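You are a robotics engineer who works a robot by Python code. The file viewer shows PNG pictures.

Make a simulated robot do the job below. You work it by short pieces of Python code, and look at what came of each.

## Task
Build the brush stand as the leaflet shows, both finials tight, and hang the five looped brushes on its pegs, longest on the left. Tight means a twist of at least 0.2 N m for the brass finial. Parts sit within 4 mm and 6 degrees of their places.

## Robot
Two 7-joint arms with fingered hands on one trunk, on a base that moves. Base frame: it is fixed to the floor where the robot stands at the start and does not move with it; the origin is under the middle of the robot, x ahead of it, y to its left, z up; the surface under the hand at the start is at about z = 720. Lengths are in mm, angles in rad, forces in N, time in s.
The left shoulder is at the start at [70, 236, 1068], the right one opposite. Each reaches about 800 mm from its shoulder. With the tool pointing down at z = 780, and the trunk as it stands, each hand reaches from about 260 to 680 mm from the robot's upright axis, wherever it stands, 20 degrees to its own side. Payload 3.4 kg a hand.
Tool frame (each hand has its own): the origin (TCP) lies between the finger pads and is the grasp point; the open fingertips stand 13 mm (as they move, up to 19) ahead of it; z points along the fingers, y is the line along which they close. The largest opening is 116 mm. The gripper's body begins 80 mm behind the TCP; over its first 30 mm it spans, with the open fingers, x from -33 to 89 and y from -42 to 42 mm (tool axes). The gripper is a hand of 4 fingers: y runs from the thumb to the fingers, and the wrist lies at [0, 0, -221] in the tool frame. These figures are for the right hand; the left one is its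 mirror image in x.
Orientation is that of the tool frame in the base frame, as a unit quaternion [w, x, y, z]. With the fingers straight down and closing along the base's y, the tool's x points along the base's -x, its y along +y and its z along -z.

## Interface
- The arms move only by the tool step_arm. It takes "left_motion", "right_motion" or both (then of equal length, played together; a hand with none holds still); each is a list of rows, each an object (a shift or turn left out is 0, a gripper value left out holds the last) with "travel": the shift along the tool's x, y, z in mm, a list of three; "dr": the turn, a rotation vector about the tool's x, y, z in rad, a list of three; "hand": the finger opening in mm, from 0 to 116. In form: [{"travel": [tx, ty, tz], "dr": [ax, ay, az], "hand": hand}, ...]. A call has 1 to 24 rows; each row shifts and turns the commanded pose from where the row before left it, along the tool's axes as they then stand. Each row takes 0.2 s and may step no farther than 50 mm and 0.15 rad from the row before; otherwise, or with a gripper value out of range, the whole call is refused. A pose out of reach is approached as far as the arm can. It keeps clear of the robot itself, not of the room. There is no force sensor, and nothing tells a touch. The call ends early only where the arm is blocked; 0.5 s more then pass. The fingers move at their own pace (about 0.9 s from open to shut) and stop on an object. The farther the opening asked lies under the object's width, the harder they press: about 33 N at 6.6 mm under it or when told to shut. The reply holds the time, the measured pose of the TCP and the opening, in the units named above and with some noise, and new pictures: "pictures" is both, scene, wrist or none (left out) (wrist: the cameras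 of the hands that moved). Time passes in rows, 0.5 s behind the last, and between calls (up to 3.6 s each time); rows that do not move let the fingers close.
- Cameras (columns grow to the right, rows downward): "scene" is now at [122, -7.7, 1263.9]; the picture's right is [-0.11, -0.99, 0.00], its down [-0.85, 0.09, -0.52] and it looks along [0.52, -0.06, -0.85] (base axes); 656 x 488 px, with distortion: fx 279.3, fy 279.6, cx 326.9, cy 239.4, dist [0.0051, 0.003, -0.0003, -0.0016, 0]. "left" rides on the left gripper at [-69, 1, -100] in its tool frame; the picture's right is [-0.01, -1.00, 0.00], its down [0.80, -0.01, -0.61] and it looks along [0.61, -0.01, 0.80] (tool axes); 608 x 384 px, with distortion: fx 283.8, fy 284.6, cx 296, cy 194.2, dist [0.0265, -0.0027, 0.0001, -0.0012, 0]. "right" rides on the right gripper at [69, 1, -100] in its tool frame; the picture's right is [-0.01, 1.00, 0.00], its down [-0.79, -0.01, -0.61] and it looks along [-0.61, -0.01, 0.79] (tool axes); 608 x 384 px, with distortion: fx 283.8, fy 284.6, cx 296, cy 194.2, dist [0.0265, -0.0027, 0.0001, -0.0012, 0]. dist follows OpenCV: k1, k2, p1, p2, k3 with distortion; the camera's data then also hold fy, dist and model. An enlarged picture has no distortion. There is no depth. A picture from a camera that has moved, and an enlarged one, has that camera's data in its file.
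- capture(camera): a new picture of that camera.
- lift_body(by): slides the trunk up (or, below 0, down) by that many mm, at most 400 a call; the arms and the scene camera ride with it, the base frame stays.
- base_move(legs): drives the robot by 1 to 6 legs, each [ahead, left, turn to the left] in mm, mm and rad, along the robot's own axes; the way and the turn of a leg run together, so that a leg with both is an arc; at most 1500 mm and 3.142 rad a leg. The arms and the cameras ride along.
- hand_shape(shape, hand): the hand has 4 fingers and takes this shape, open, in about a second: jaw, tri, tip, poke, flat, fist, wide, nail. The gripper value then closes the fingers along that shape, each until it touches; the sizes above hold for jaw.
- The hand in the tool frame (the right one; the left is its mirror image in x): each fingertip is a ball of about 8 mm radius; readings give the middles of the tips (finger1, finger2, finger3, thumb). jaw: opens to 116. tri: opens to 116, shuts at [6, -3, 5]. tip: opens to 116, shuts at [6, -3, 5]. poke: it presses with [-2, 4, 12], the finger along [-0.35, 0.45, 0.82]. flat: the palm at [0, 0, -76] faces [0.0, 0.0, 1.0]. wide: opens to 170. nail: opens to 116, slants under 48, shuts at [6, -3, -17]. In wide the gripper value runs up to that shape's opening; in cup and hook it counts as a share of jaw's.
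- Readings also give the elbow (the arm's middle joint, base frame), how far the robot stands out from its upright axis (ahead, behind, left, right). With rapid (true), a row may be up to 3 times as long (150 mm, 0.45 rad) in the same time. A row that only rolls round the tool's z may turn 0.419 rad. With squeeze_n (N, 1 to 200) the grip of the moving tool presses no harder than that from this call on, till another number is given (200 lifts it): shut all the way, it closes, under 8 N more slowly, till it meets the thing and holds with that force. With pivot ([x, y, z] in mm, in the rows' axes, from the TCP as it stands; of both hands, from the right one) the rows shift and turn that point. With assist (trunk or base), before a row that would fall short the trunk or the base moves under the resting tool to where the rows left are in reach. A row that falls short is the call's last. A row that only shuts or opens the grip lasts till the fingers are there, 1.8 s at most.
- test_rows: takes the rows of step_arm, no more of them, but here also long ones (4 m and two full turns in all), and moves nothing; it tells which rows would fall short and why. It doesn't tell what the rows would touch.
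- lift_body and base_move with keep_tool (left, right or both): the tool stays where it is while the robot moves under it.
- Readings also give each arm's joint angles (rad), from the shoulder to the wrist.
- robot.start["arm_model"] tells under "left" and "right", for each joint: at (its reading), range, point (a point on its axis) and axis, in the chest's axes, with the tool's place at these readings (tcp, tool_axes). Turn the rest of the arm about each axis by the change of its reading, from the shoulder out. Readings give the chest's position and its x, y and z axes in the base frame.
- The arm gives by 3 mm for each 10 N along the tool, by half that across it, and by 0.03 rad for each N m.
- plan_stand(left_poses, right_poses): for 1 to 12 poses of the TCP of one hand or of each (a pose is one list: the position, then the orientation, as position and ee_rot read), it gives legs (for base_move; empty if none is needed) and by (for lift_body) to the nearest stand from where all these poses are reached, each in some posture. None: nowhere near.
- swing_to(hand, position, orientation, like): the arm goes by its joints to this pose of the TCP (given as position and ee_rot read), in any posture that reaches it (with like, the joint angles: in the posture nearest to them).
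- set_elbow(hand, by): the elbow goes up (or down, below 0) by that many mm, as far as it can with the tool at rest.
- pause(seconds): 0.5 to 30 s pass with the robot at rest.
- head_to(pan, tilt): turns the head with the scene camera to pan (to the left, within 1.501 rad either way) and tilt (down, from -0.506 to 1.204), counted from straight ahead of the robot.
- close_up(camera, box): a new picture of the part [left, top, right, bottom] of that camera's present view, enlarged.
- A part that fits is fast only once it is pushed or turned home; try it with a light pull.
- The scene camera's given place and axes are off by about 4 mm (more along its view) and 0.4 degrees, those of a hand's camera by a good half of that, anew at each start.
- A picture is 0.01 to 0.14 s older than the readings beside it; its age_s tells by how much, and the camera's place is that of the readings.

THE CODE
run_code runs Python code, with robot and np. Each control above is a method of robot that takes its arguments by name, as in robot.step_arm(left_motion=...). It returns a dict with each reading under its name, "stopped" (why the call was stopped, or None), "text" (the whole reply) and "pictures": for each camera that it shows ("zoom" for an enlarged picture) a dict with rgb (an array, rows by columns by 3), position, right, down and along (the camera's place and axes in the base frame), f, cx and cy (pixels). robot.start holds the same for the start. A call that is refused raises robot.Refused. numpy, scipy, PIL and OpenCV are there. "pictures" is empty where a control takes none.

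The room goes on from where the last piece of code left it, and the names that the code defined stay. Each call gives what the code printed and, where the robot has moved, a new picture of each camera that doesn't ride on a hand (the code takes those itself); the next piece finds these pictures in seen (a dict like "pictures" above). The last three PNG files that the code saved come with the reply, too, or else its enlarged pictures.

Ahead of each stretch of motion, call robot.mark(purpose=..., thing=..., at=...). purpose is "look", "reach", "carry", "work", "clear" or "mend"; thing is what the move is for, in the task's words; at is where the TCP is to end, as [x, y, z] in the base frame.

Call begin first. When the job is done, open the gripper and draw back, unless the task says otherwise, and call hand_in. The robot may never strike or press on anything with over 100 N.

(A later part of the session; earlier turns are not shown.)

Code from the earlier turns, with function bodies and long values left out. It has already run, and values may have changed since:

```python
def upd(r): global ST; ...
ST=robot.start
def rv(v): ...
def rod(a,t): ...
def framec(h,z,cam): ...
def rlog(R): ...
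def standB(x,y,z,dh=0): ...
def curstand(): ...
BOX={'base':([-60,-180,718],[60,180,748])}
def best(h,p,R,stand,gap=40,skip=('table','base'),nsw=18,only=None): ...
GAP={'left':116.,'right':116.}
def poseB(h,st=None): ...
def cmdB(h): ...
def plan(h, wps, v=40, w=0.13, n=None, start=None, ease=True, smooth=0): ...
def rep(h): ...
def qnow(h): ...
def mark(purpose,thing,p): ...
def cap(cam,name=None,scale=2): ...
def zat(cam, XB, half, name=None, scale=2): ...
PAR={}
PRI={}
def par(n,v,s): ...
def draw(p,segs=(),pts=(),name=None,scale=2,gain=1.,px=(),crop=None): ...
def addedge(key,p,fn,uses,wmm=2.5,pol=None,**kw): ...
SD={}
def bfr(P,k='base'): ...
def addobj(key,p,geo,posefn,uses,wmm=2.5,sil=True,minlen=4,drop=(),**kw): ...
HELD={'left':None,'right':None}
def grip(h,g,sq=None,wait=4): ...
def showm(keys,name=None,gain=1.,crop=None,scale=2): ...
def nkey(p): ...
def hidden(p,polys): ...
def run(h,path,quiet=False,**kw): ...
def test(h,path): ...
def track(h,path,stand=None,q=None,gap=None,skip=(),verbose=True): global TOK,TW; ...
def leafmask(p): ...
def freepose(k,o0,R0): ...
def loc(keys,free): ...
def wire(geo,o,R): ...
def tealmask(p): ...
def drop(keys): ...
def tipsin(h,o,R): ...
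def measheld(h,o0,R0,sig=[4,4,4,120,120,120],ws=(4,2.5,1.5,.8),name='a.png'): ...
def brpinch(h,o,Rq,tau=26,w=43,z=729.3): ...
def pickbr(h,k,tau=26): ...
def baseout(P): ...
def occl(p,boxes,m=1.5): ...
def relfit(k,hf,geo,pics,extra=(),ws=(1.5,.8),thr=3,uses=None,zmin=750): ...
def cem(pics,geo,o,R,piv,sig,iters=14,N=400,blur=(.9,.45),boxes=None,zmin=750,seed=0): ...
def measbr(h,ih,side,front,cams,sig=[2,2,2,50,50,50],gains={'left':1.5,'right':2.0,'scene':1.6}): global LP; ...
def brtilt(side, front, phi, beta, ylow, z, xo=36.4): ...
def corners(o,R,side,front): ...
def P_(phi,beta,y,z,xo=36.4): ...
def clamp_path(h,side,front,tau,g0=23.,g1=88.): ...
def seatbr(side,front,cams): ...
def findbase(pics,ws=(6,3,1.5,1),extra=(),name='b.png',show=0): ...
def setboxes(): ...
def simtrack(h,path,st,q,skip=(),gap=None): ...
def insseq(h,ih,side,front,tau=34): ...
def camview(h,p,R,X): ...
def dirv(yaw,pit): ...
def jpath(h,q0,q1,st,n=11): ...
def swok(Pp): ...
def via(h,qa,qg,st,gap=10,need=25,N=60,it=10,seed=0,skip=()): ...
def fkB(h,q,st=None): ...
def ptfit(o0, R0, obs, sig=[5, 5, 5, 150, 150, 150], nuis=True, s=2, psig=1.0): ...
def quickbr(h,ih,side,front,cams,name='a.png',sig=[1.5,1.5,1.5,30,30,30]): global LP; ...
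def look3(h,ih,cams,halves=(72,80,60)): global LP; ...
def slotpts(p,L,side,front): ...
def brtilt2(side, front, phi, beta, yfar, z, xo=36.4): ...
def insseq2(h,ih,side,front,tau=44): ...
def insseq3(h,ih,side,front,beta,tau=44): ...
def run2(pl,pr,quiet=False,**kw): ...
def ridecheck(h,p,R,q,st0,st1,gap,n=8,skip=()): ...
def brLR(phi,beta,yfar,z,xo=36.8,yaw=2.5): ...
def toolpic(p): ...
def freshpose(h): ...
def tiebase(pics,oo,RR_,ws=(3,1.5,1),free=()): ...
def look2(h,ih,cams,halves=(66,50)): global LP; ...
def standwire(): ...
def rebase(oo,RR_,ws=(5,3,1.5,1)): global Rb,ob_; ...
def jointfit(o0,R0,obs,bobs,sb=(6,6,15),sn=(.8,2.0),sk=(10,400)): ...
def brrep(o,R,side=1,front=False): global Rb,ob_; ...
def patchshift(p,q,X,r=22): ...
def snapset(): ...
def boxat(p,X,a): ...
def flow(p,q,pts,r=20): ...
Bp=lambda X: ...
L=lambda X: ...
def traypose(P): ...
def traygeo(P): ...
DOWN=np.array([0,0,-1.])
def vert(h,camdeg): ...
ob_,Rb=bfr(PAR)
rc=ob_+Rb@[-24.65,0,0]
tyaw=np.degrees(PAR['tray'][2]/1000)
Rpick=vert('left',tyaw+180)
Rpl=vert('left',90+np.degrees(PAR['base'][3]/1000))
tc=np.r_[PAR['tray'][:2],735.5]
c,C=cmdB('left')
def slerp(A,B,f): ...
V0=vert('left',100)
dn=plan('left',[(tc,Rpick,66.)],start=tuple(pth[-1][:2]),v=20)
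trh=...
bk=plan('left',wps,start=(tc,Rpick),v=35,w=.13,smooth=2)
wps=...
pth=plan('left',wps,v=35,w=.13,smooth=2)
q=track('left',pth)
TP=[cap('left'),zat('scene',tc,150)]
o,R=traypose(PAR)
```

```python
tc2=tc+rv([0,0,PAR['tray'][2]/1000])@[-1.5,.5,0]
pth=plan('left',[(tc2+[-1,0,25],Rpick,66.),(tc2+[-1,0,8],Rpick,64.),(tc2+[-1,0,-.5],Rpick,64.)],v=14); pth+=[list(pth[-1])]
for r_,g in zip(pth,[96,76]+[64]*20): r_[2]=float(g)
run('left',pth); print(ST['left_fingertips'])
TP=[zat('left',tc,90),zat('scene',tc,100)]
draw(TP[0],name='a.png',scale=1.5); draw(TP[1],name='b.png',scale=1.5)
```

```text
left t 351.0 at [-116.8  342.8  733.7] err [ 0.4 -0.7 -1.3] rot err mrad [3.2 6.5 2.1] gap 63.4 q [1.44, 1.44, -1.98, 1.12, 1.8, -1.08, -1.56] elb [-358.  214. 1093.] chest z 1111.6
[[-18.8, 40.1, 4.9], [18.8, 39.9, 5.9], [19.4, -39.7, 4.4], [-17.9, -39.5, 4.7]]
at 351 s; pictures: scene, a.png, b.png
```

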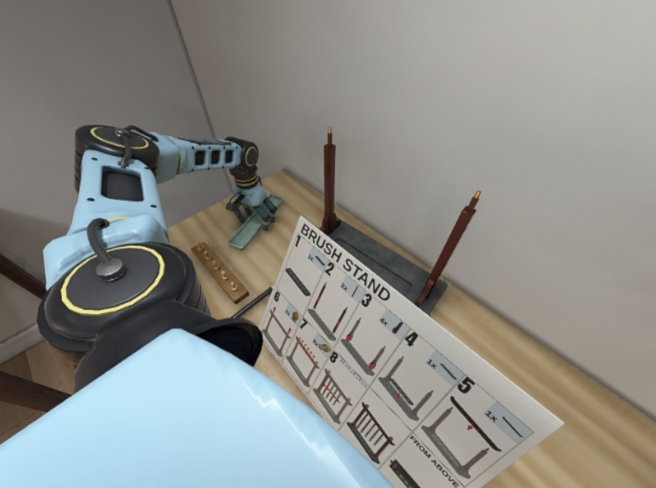

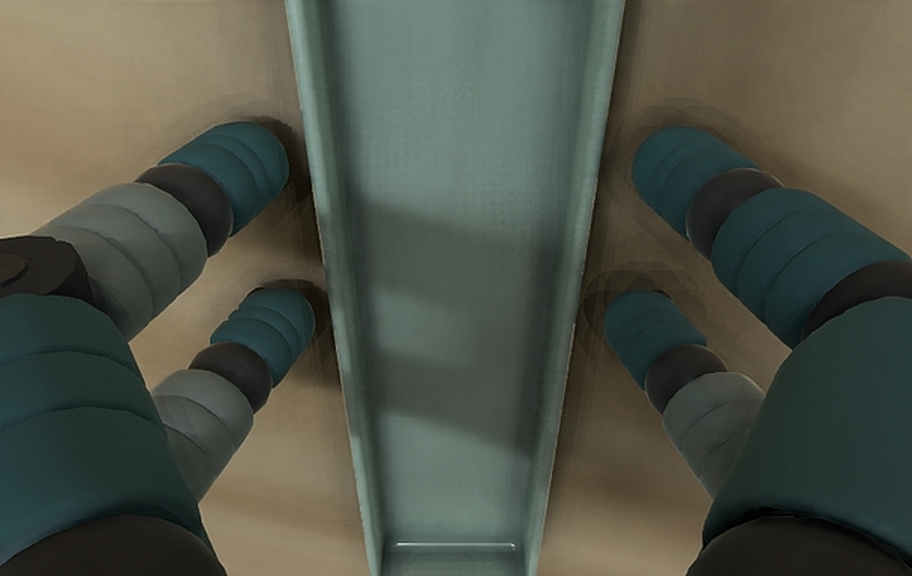

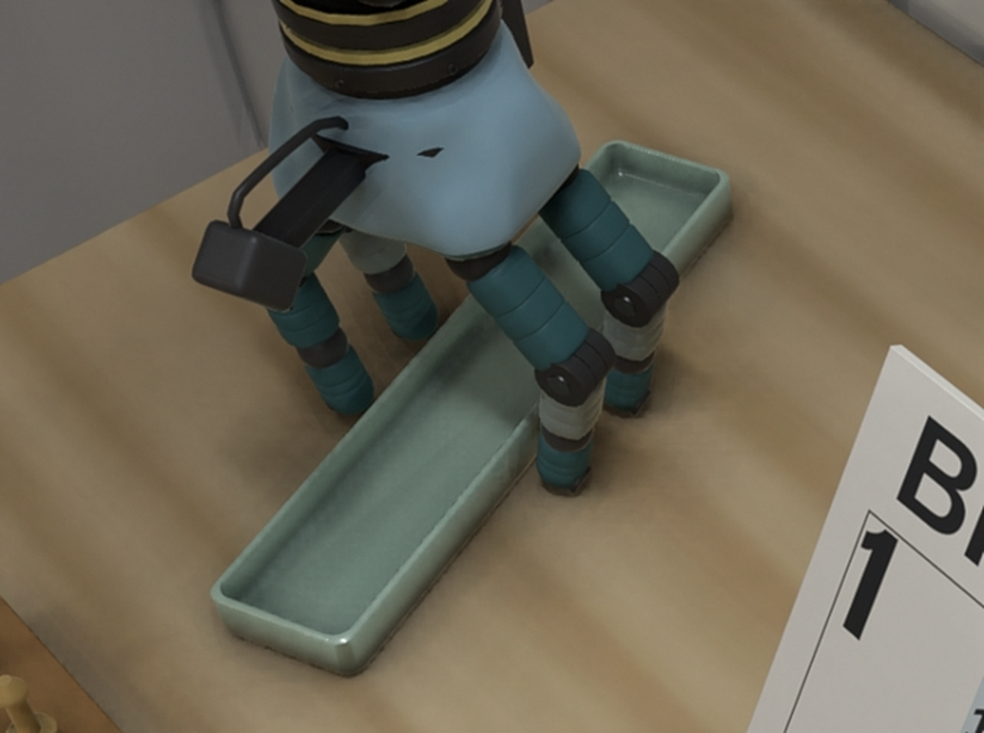

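```python
c,C=cmdB('left')
run('left',[[c+[0,-.5,1.5],C,54.],[c+[0,-.5,2],C,48.]],squeeze_n=14,quiet=True); grip('left',36,14,wait=3)
t,T=poseB('left'); o,R=traypose(PAR); IT=(T.T@(o-t),T.T@R); print(IT[0])
mark('carry','green tray',np.r_[rc[:2],764])
HELD['left']=trh
c,C=cmdB('left'); run('left',[[c+[0,0,z],C,36.] for z in (5,14,28,45)])
t,T=poseB('left'); TP=[zat('left',t,130),zat('scene',t,150)]
draw(TP[0],wire(traygeo(PAR),t+T@IT[0],T@IT[1]),name='a.png',scale=2); draw(TP[1],wire(traygeo(PAR),t+T@IT[0],T@IT[1]),name='b.png',scale=2)
```

```text
left t 353.4 at [-118.6  340.6  735.4] err [-1.4 -2.4 -1.6] rot err mrad [3.4 4.5 2.1] gap 45.5 q [1.45, 1.45, -1.98, 1.13, 1.79, -1.09, -1.55] elb [-362.  220. 1094.] chest z 1111.6
  tips [[-19.0, 29.7, 4.7], [19.1, 30.4, 5.0], [19.0, -30.0, 4.2], [-17.6, -30.2, 4.1]]
[ 4.9 -1.1 16.4]
left t 354.7 at [-116.9  342.3  781.1] err [ 0.3 -0.7 -0.9] rot err mrad [3.2 6.5 2.1] gap 45.3 q [1.53, 1.52, -1.9, 1.21, 1.7, -1.23, -1.51] elb [-381.  217. 1102.] chest z 1111.6
at 355 s; pictures: scene, a.png, b.png
```

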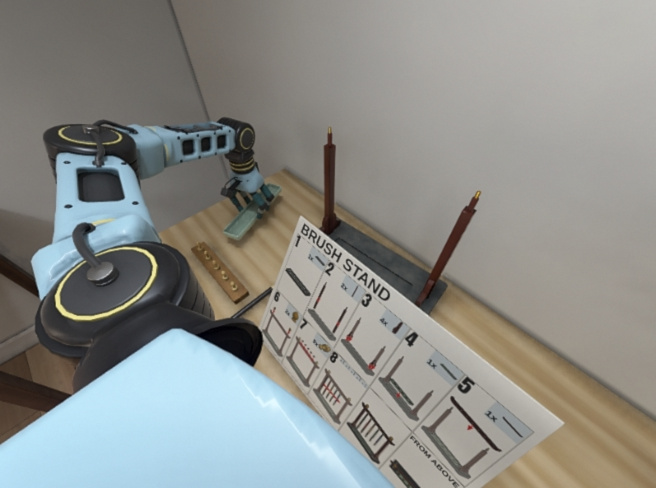

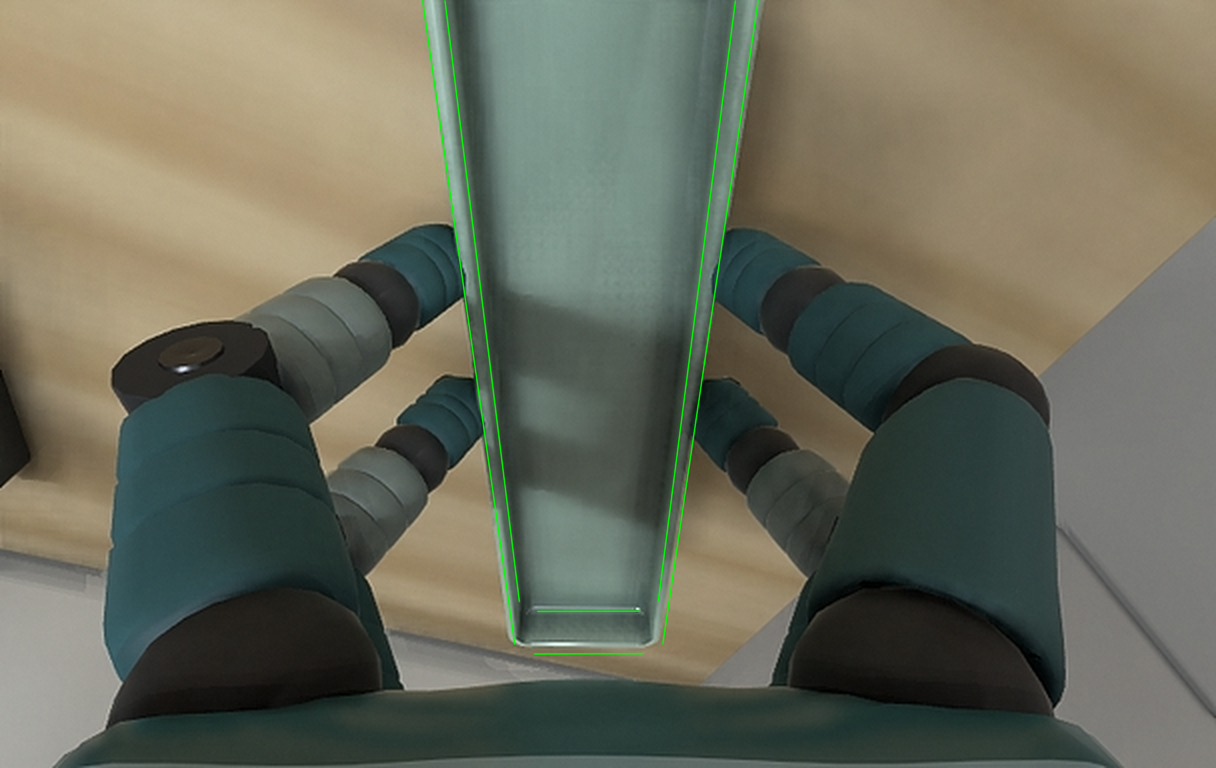

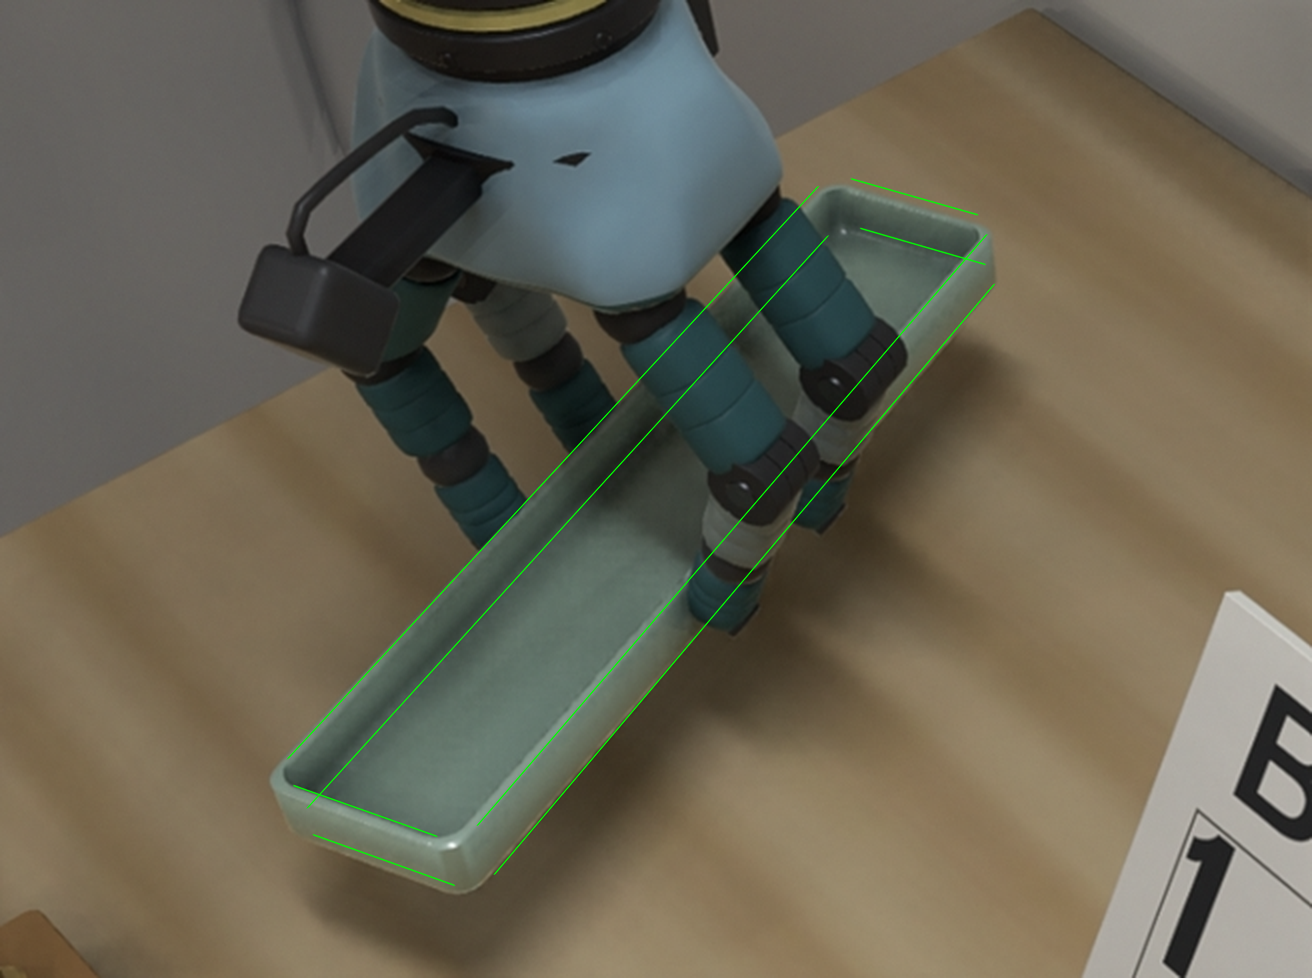

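```python
IT=(np.array([1.8,-.5,16.5]),IT[1])
Rt=rod(np.array([0,0,1.]),PAR['base'][3]/1000-np.pi/2)   # tray axes in the recess
Tpl=Rt@IT[1].T; ppl=np.r_[rc[:2],746.3]-Tpl@IT[0]; print(ppl,rlog(Rpl.T@Tpl))
wps=[(np.array([-114,335,830.]),vert('left',180),36.),(np.array([-108,300,880.]),vert('left',125),36.),(np.array([-98,225,905.]),vert('left',98),36.),(np.array([-86,120,910.]),vert('left',95),36.),(np.array([-74,5,900.]),Tpl,36.),(np.r_[ppl[:2]+[-15,0],850],Tpl,36.),(ppl+[0,0,45],Tpl,36.),(ppl+[0,0,17],Tpl,36.)]
bk=plan('left',wps,v=35,w=.12,smooth=2); q=track('left',bk,gap=50); assert TOK and TW>=5 and test('left',bk)
run('left',bk)
t,T=poseB('left'); TP=[zat('left',t,140),zat('scene',t,170),zat('right',np.array([-10,-110,755.]),100)]
for p,n in zip(TP,'abc'): draw(p,wire(traygeo(PAR),t+T@IT[0],T@IT[1])+[tuple(s) for s in baseout(PAR)],name=n+'.png',scale=2,gain=1.4)
```

```text
[-20.3  -3.4 762.8] [ 0. -0. -0.]
  track 27 rows; ik fails [] end q [1.5, 1.02, -1.82, 1.74, 1.47, -1.27, -2.32] {'leaf': (23, 'fore', 26), 'table': (41, 'held', 26), 'base': (10, 'held', 26), 'postL': (20, 'hand', 17), 'postR': (25, 'held', 26), 'brLF': (23, 'held', 26), 'brLFt': (24, 'held', 24), 'brRR': (32, 'held', 26), 'brRRt': (34, 'held', 26), 'brRF': (27, 'held', 26), 'brRFt': (30, 'held', 24), 'brLR': (31, 'held', 26), 'brLRt': (31, 'held', 26)}
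every row is in reach
left t 361.9 at [-20.6  -3.6 777.7] err [-0.3 -0.2 -2.1] rot err mrad [1.  3.1 1.7] gap 45.4 q [1.47, 1.03, -1.79, 1.74, 1.46, -1.28, -2.33] elb [-257.  168. 1094.] chest z 1114.1
at 362 s; pictures: scene, a.png, b.png, c.png
```

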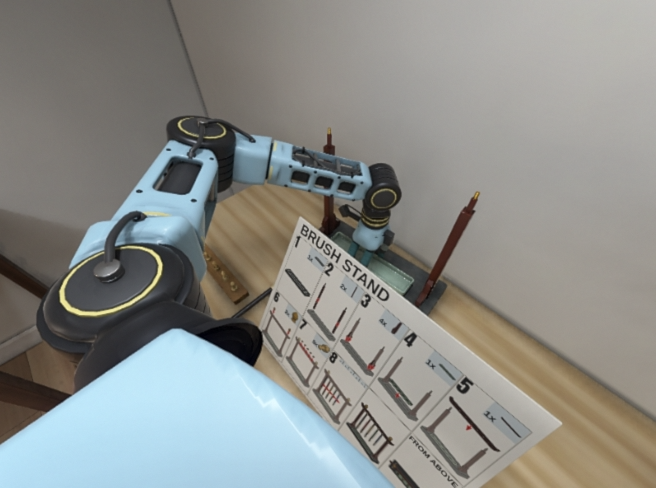

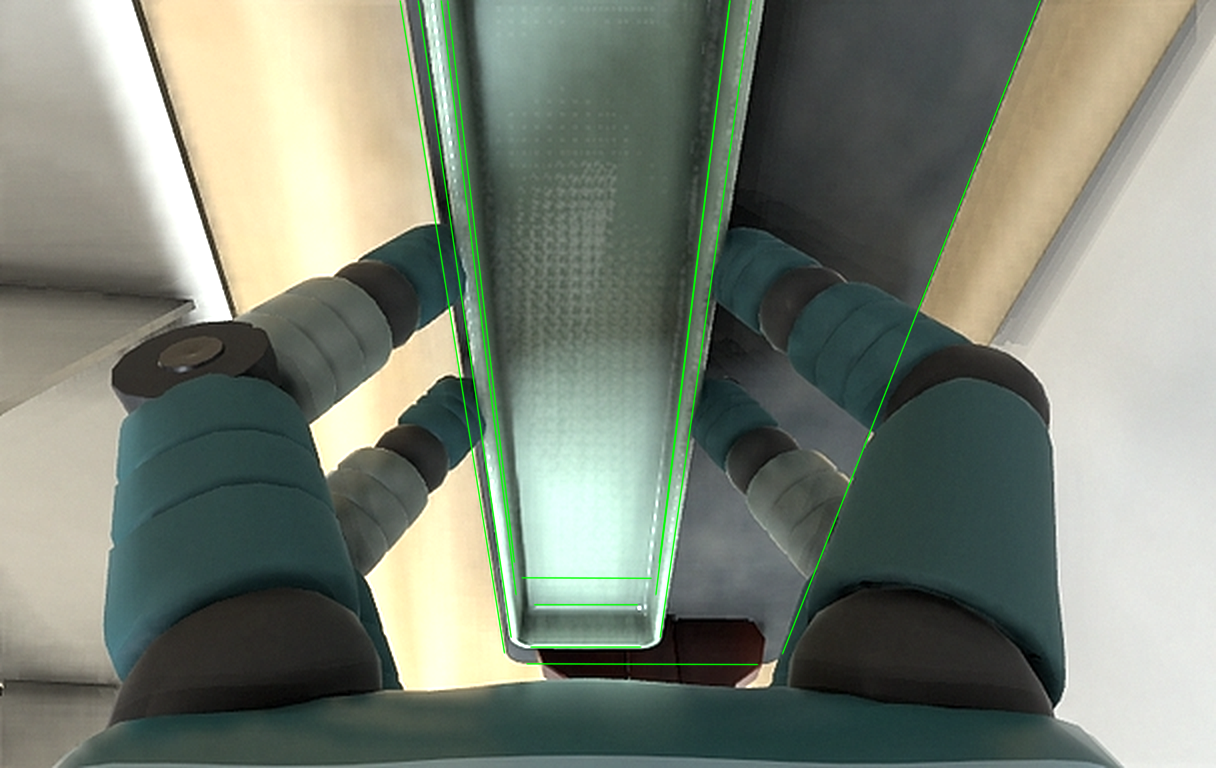

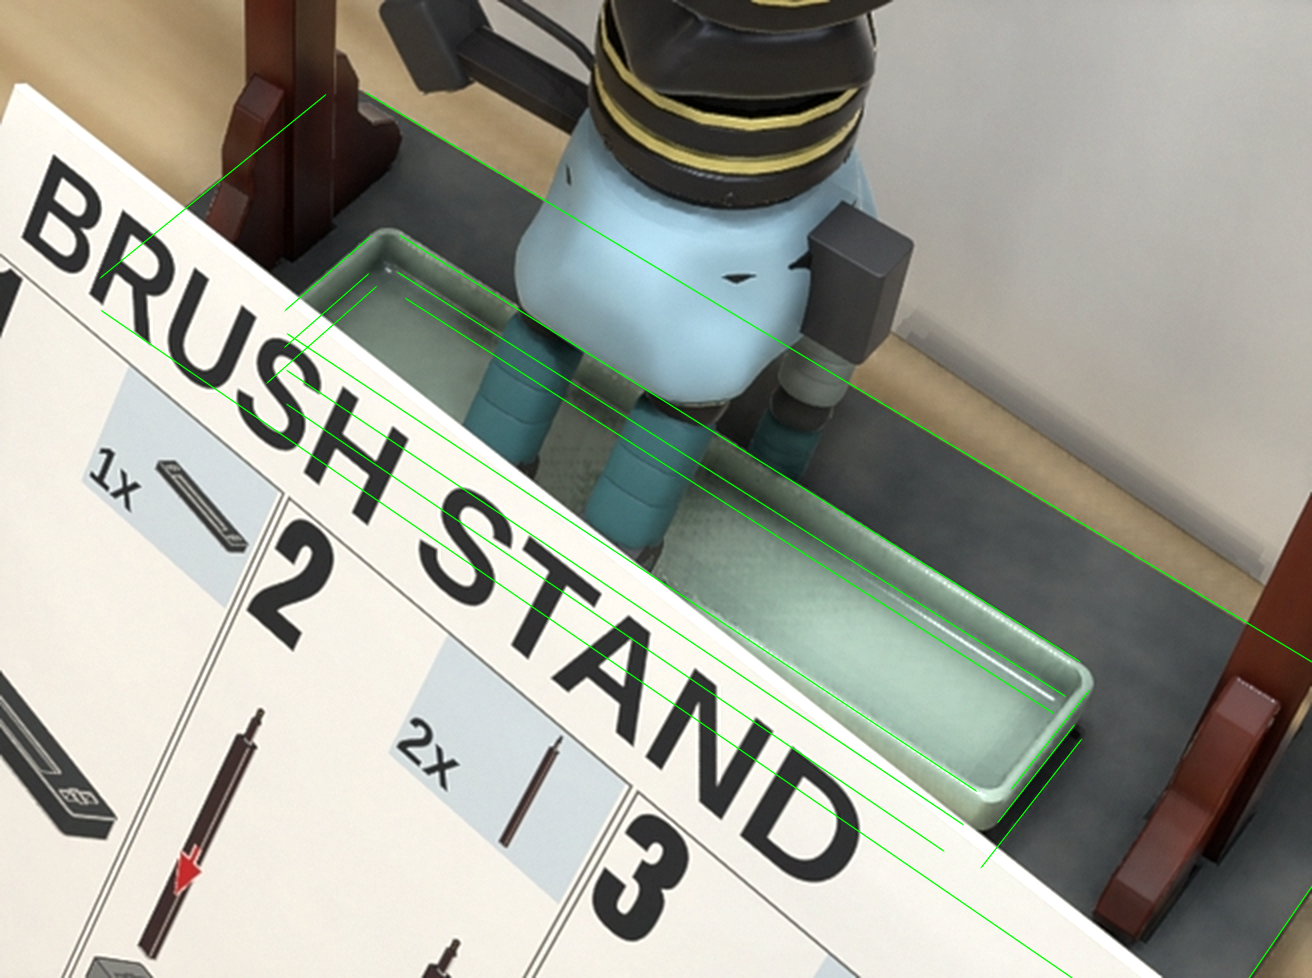

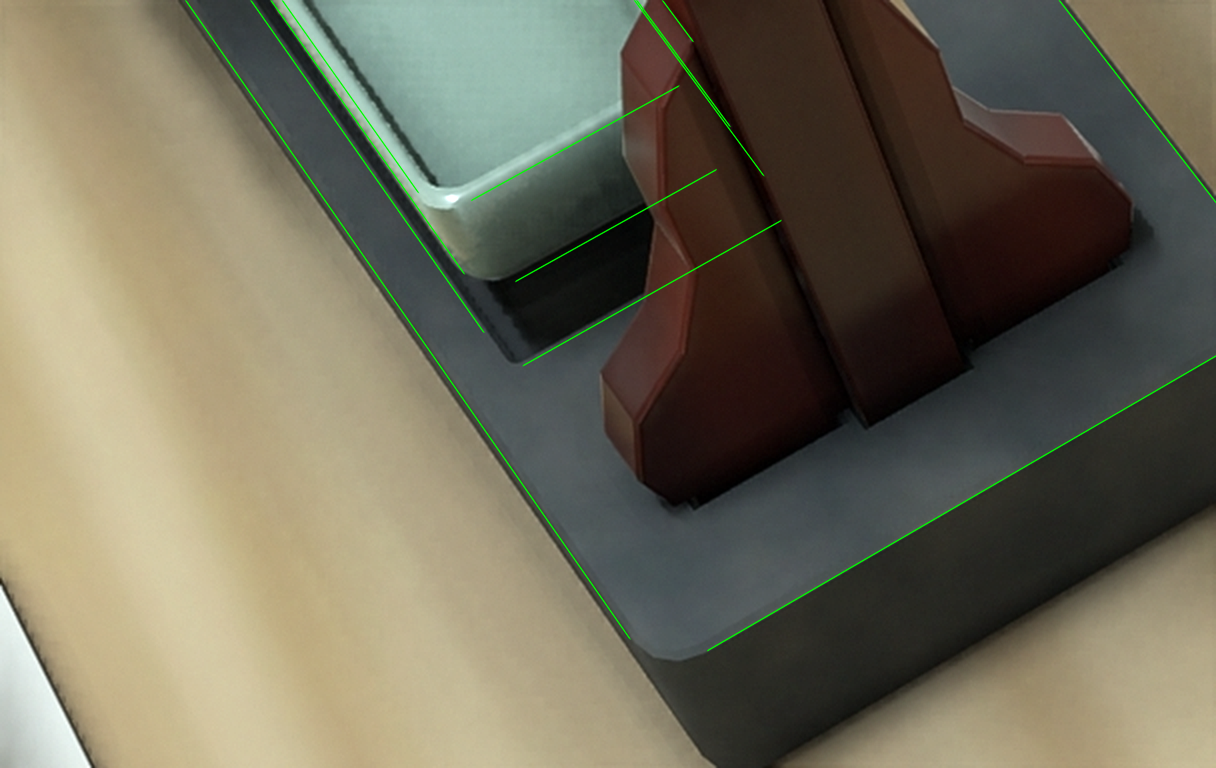

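```python
c,C=cmdB('left'); C2=rv([0,0,0.004])@C; c2=c+[-.2,0,0]
run('left',[[np.r_[c2[:2],z],C2,36.] for z in (775,771,768,766,764.5,764.5)])
t,T=poseB('left'); TP=[zat('left',t,140),zat('scene',t,170),zat('right',np.array([-10,-110,755.]),100)]
for p,n in zip(TP,'abc'): draw(p,name=n+'.png',scale=2,gain=1.6)
```

```text
left t 363.4 at [-20.6  -4.2 763.6] err [-0.1 -0.8 -0.9] rot err mrad [-1.9  3.2 -3.9] gap 45.4 q [1.44, 1.02, -1.79, 1.73, 1.44, -1.25, -2.33] elb [-255.  165. 1086.] chest z 1114.0
at 363 s; pictures: scene, a.png, b.png, c.png
```

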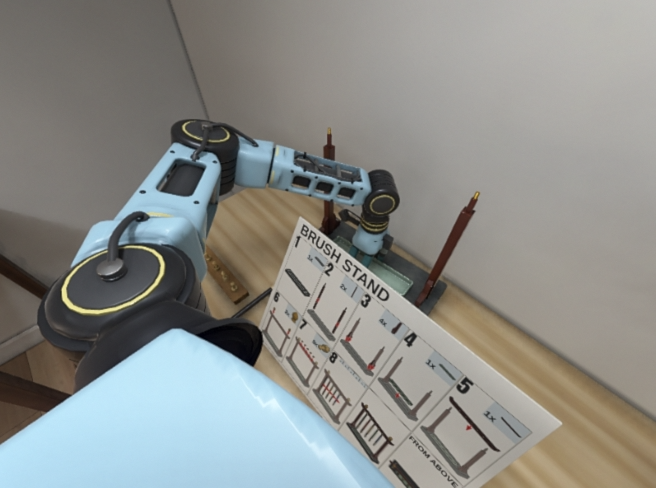

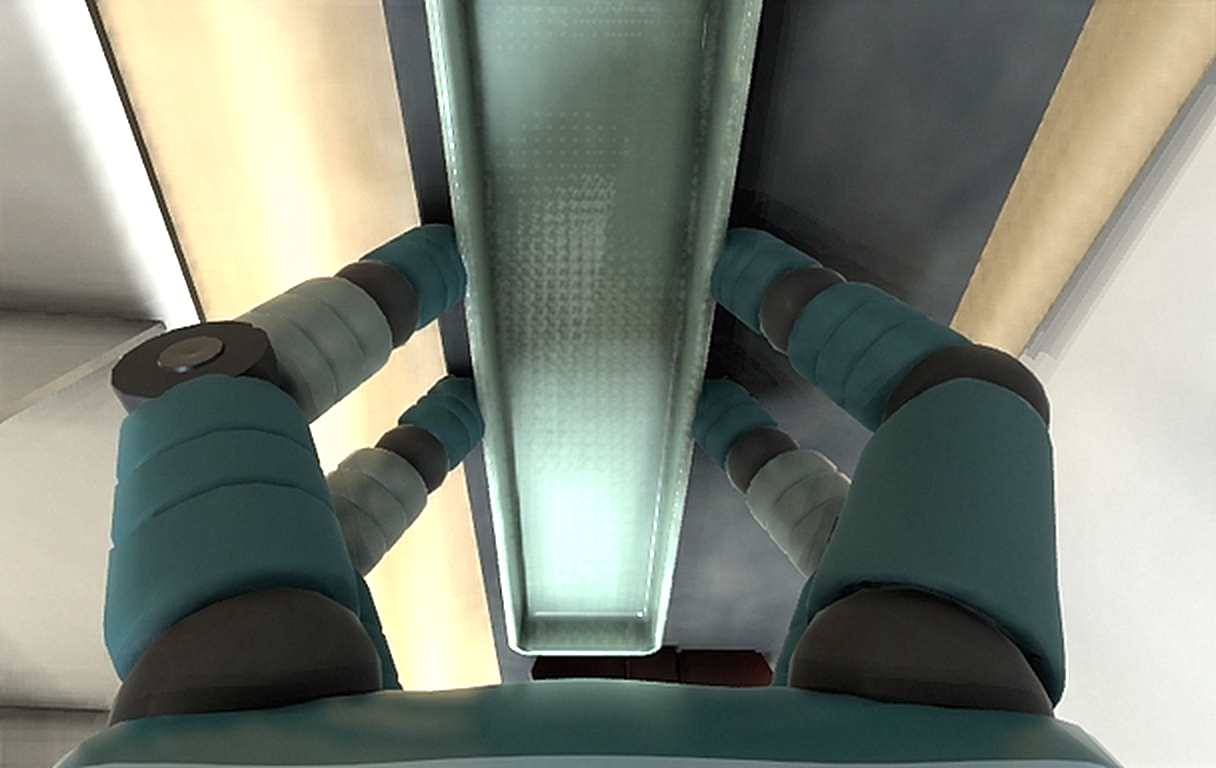

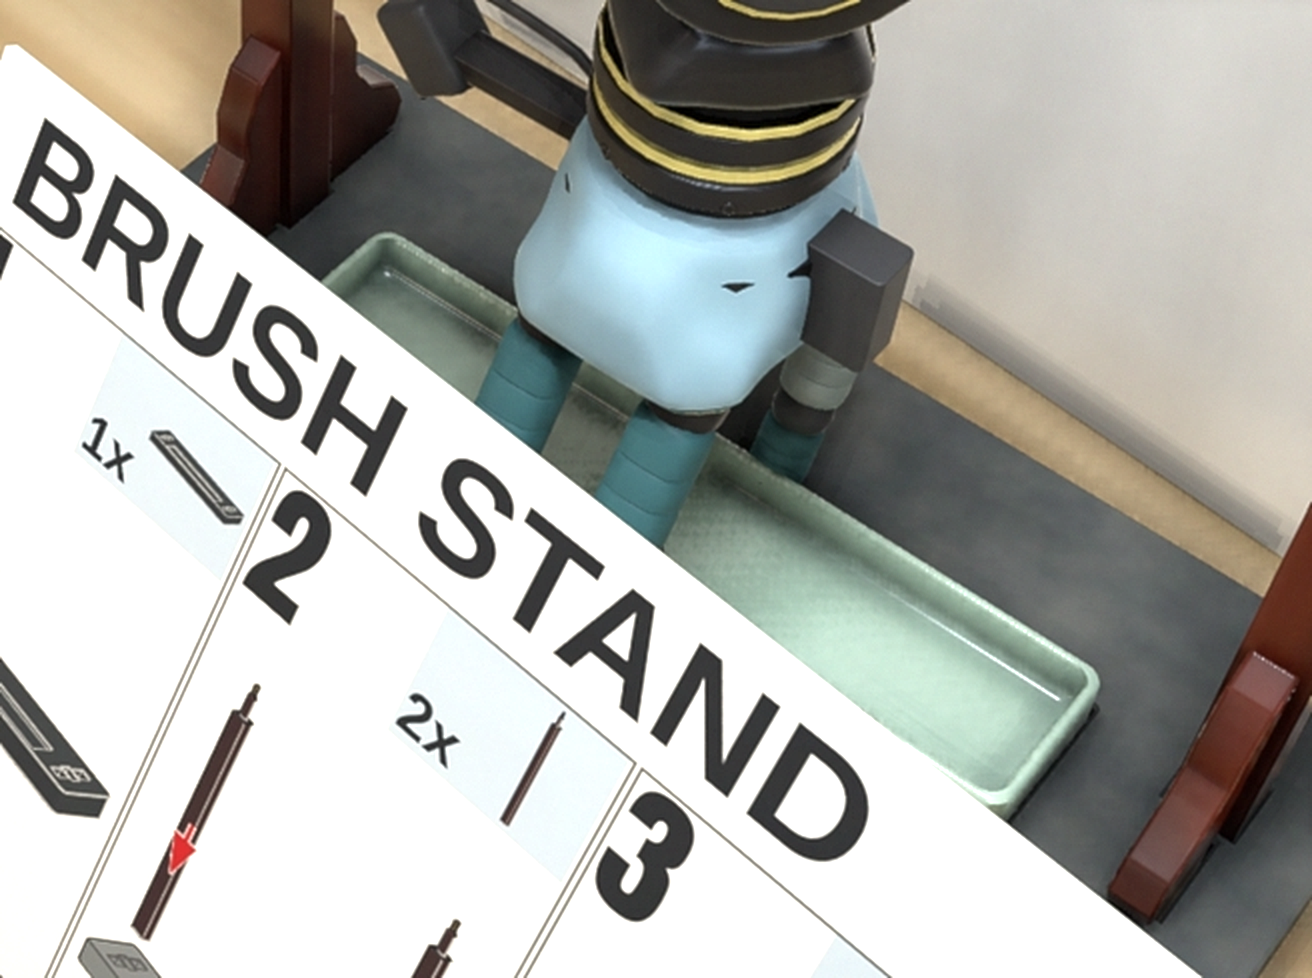

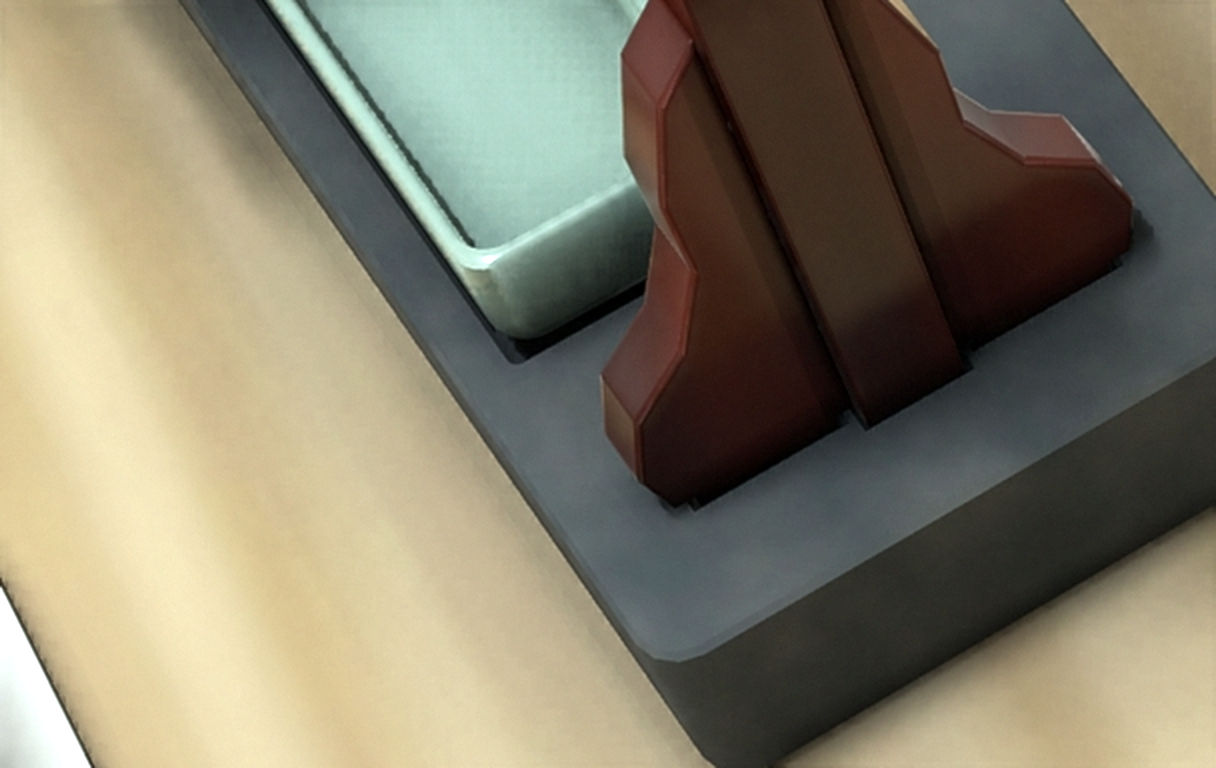

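```python
def trayfit(pics,o0,R0,ws=(2.5,1.5,1.),sig=[2,2,2,10,20,15],freed=False):
    par('k',np.zeros(6),sig); pf=freepose('k',o0,R0); posts=[BOX[n] for n in BOX if n!='base']
    for w in ws:
        o,R=pf(PAR); V=np.array([x for s in wire(traygeo(PAR),o,R) for x in s]); keys=[]
        for i,p in enumerate(pics):
            lm=leafmask(p) if p['cam']=='scene' else (lambda c,X:False); om=occl(p,posts); hm=hidden(p,[V])
            t,T=poseB('left'); near=lambda X:(abs((T.T@(X-t))[0])<(75 if p['cam']!='left' else 45))
            addobj('r_o%d'%i,p,traygeo,pf,['k','trd'],w,thr=3,minlen=3,mask=lambda c,X:lm(c,X) or om(c,X) or near(X) or X[2]<749.5)
            bm=lambda c,X:hm(c,X) or lm(c,X) or om(c,X) or tealmask(p)(c,X) and p['cam']=='scene'
            addedge('r_c%d'%i,p,baseout,['base'],max(w,1.2),thr=2.5,mask=bm); keys+=['r_o%d'%i,'r_c%d'%i]
        loc(keys,['k']+[nkey(p) for p in pics]+(['trd'] if freed else []))
    o,R=pf(PAR); ob_,Rb=bfr(PAR); L,W,H=PAR['trd']
    print('trd',PAR['trd'],'sd',SD['k']); print(' bottom corners',[(Rb.T@(o+R@[a*L/2,b*W/2,0]-ob_)).round(1).tolist() for a in (1,-1) for b in (1,-1)],' recess x -51..1.7, y +-116.6')
    for i,n in zip(range(len(pics)),'abc'): showm(['r_o%d'%i,'r_c%d'%i],n+'.png',1.5,scale=2)
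    drop(keys); return o,R
PRI['trd']=(PAR['trd'].copy(),np.array([1,1,.7]))
ot,Rt1=trayfit(TP,t+T@IT[0],T@IT[1],freed=True)
```

```text
trd [229.9  49.2  16.1] sd [ 0.2  0.5  0.8  3.7 14.   1.6]
 bottom corners [[-0.7, -115.6, 1.1], [-49.9, -115.4, 1.4], [0.5, 114.2, -2.3], [-48.7, 114.5, -2.0]]  recess x -51..1.7, y +-116.6
at 363 s; pictures: a.png, b.png, c.png
```

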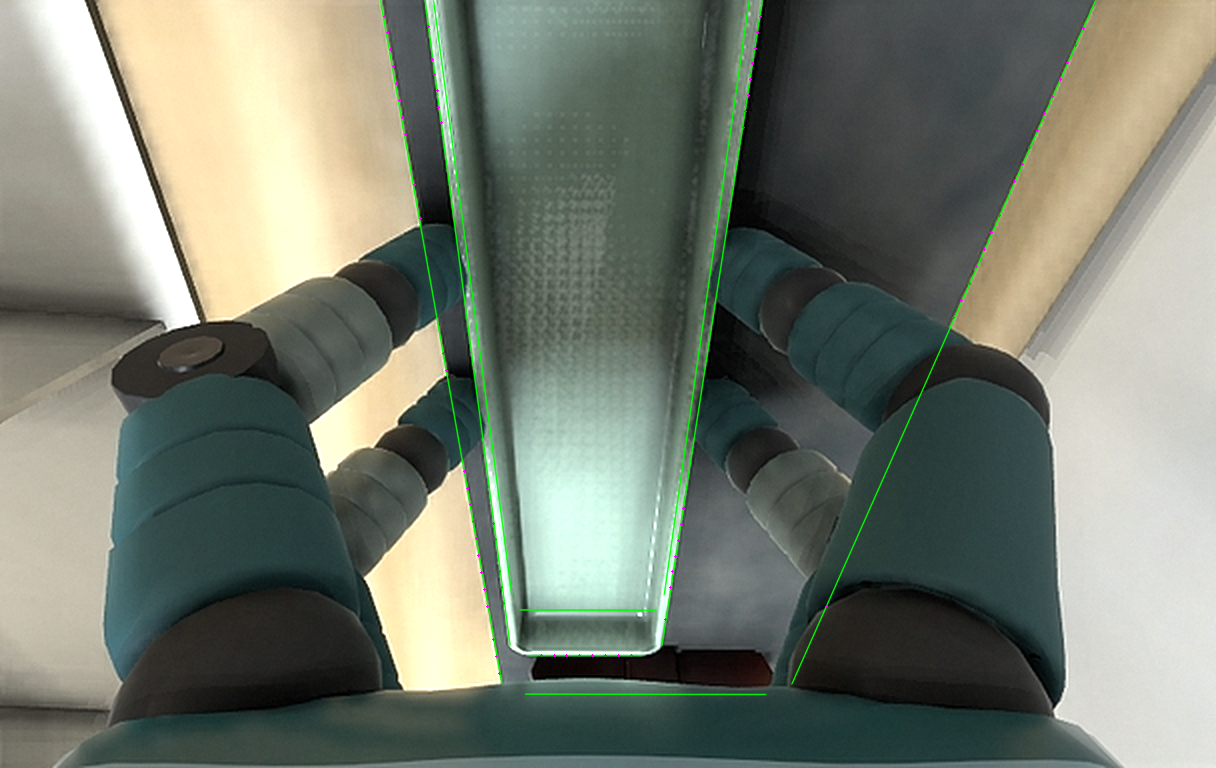

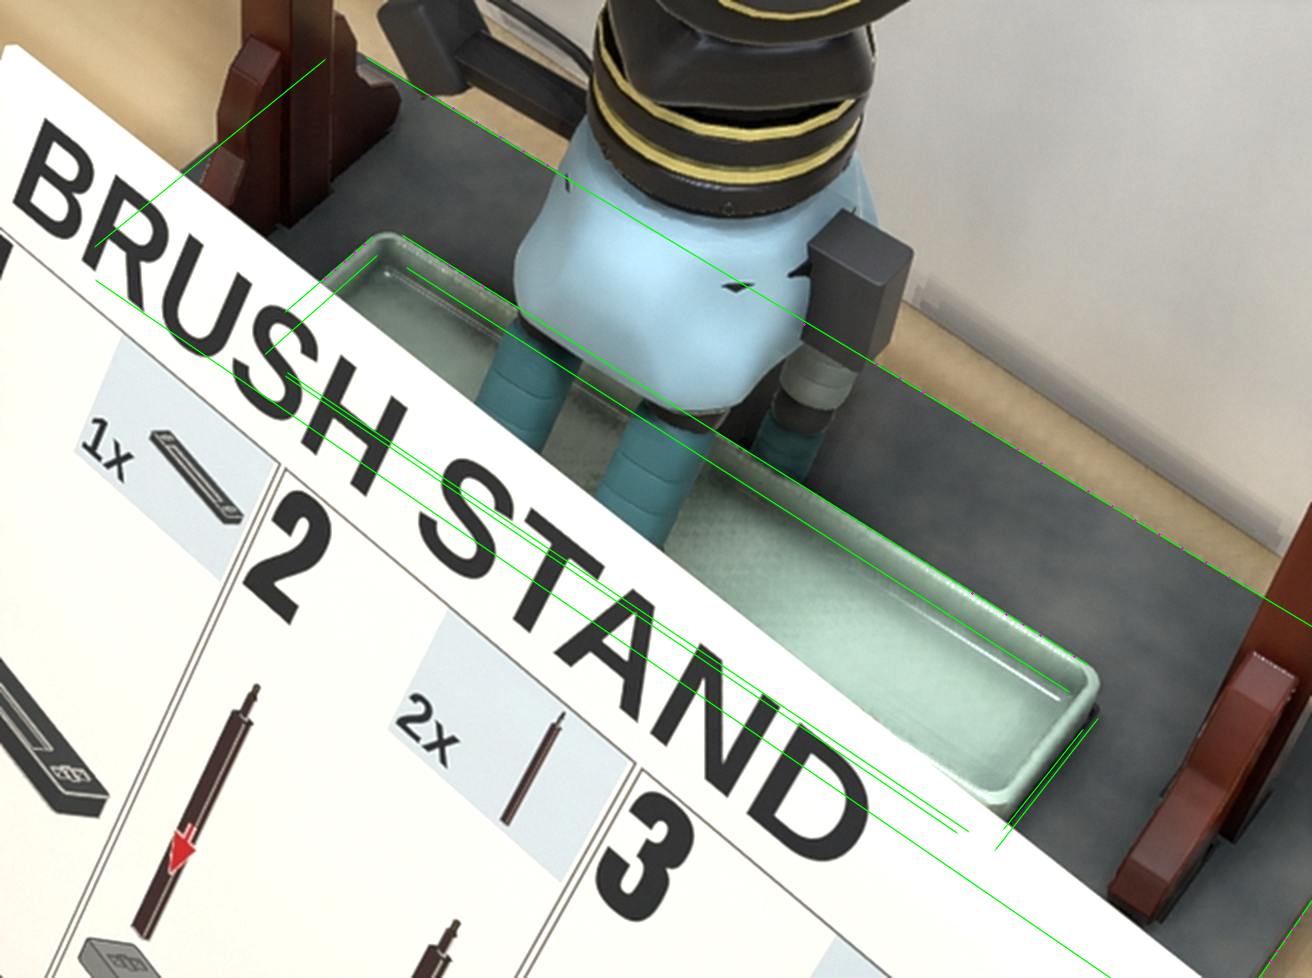

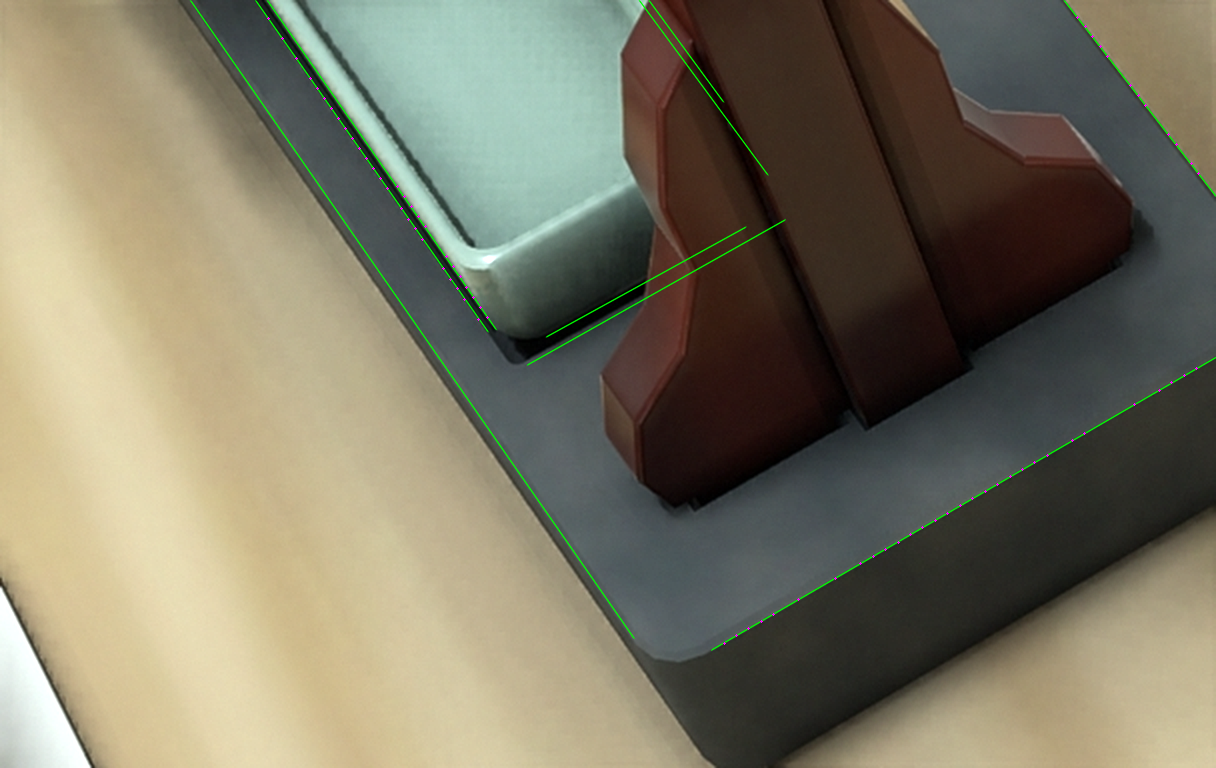

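```python
c,C=cmdB('left'); mark('clear','green tray',c+[0,0,6])
run('left',[[c+[0,.6,0],C,36.],[c+[0,.6,0],C,48.],[c+[0,.6,0],C,56.],[c+[0,.6,1],C,60.],[c+[0,.6,3],C,60.]]); HELD['left']=None
t,T=poseB('left'); TP=[zat('left',t,140),zat('scene',t,170),zat('right',np.array([-10,-110,755.]),100)]
ot,Rt1=trayfit(TP,np.r_[rc[:2],746.5],Rt)
```

```text
left t 365.2 at [-20.4  -3.6 765.9] err [ 0.1 -0.8 -1.6] rot err mrad [ 1.   3.1 -3.9] gap 59.4 q [1.44, 1.02, -1.79, 1.73, 1.44, -1.26, -2.33] elb [-255.  165. 1086.] chest z 1114.1
trd [229.9  49.2  16.1] sd [ 0.2  0.4  0.3  3.6 13.7  1.5]
 bottom corners [[-0.6, -116.0, 0.8], [-49.8, -115.7, 0.9], [0.5, 113.9, -2.7], [-48.7, 114.1, -2.6]]  recess x -51..1.7, y +-116.6
at 365 s; pictures: scene, a.png, b.png, c.png
```

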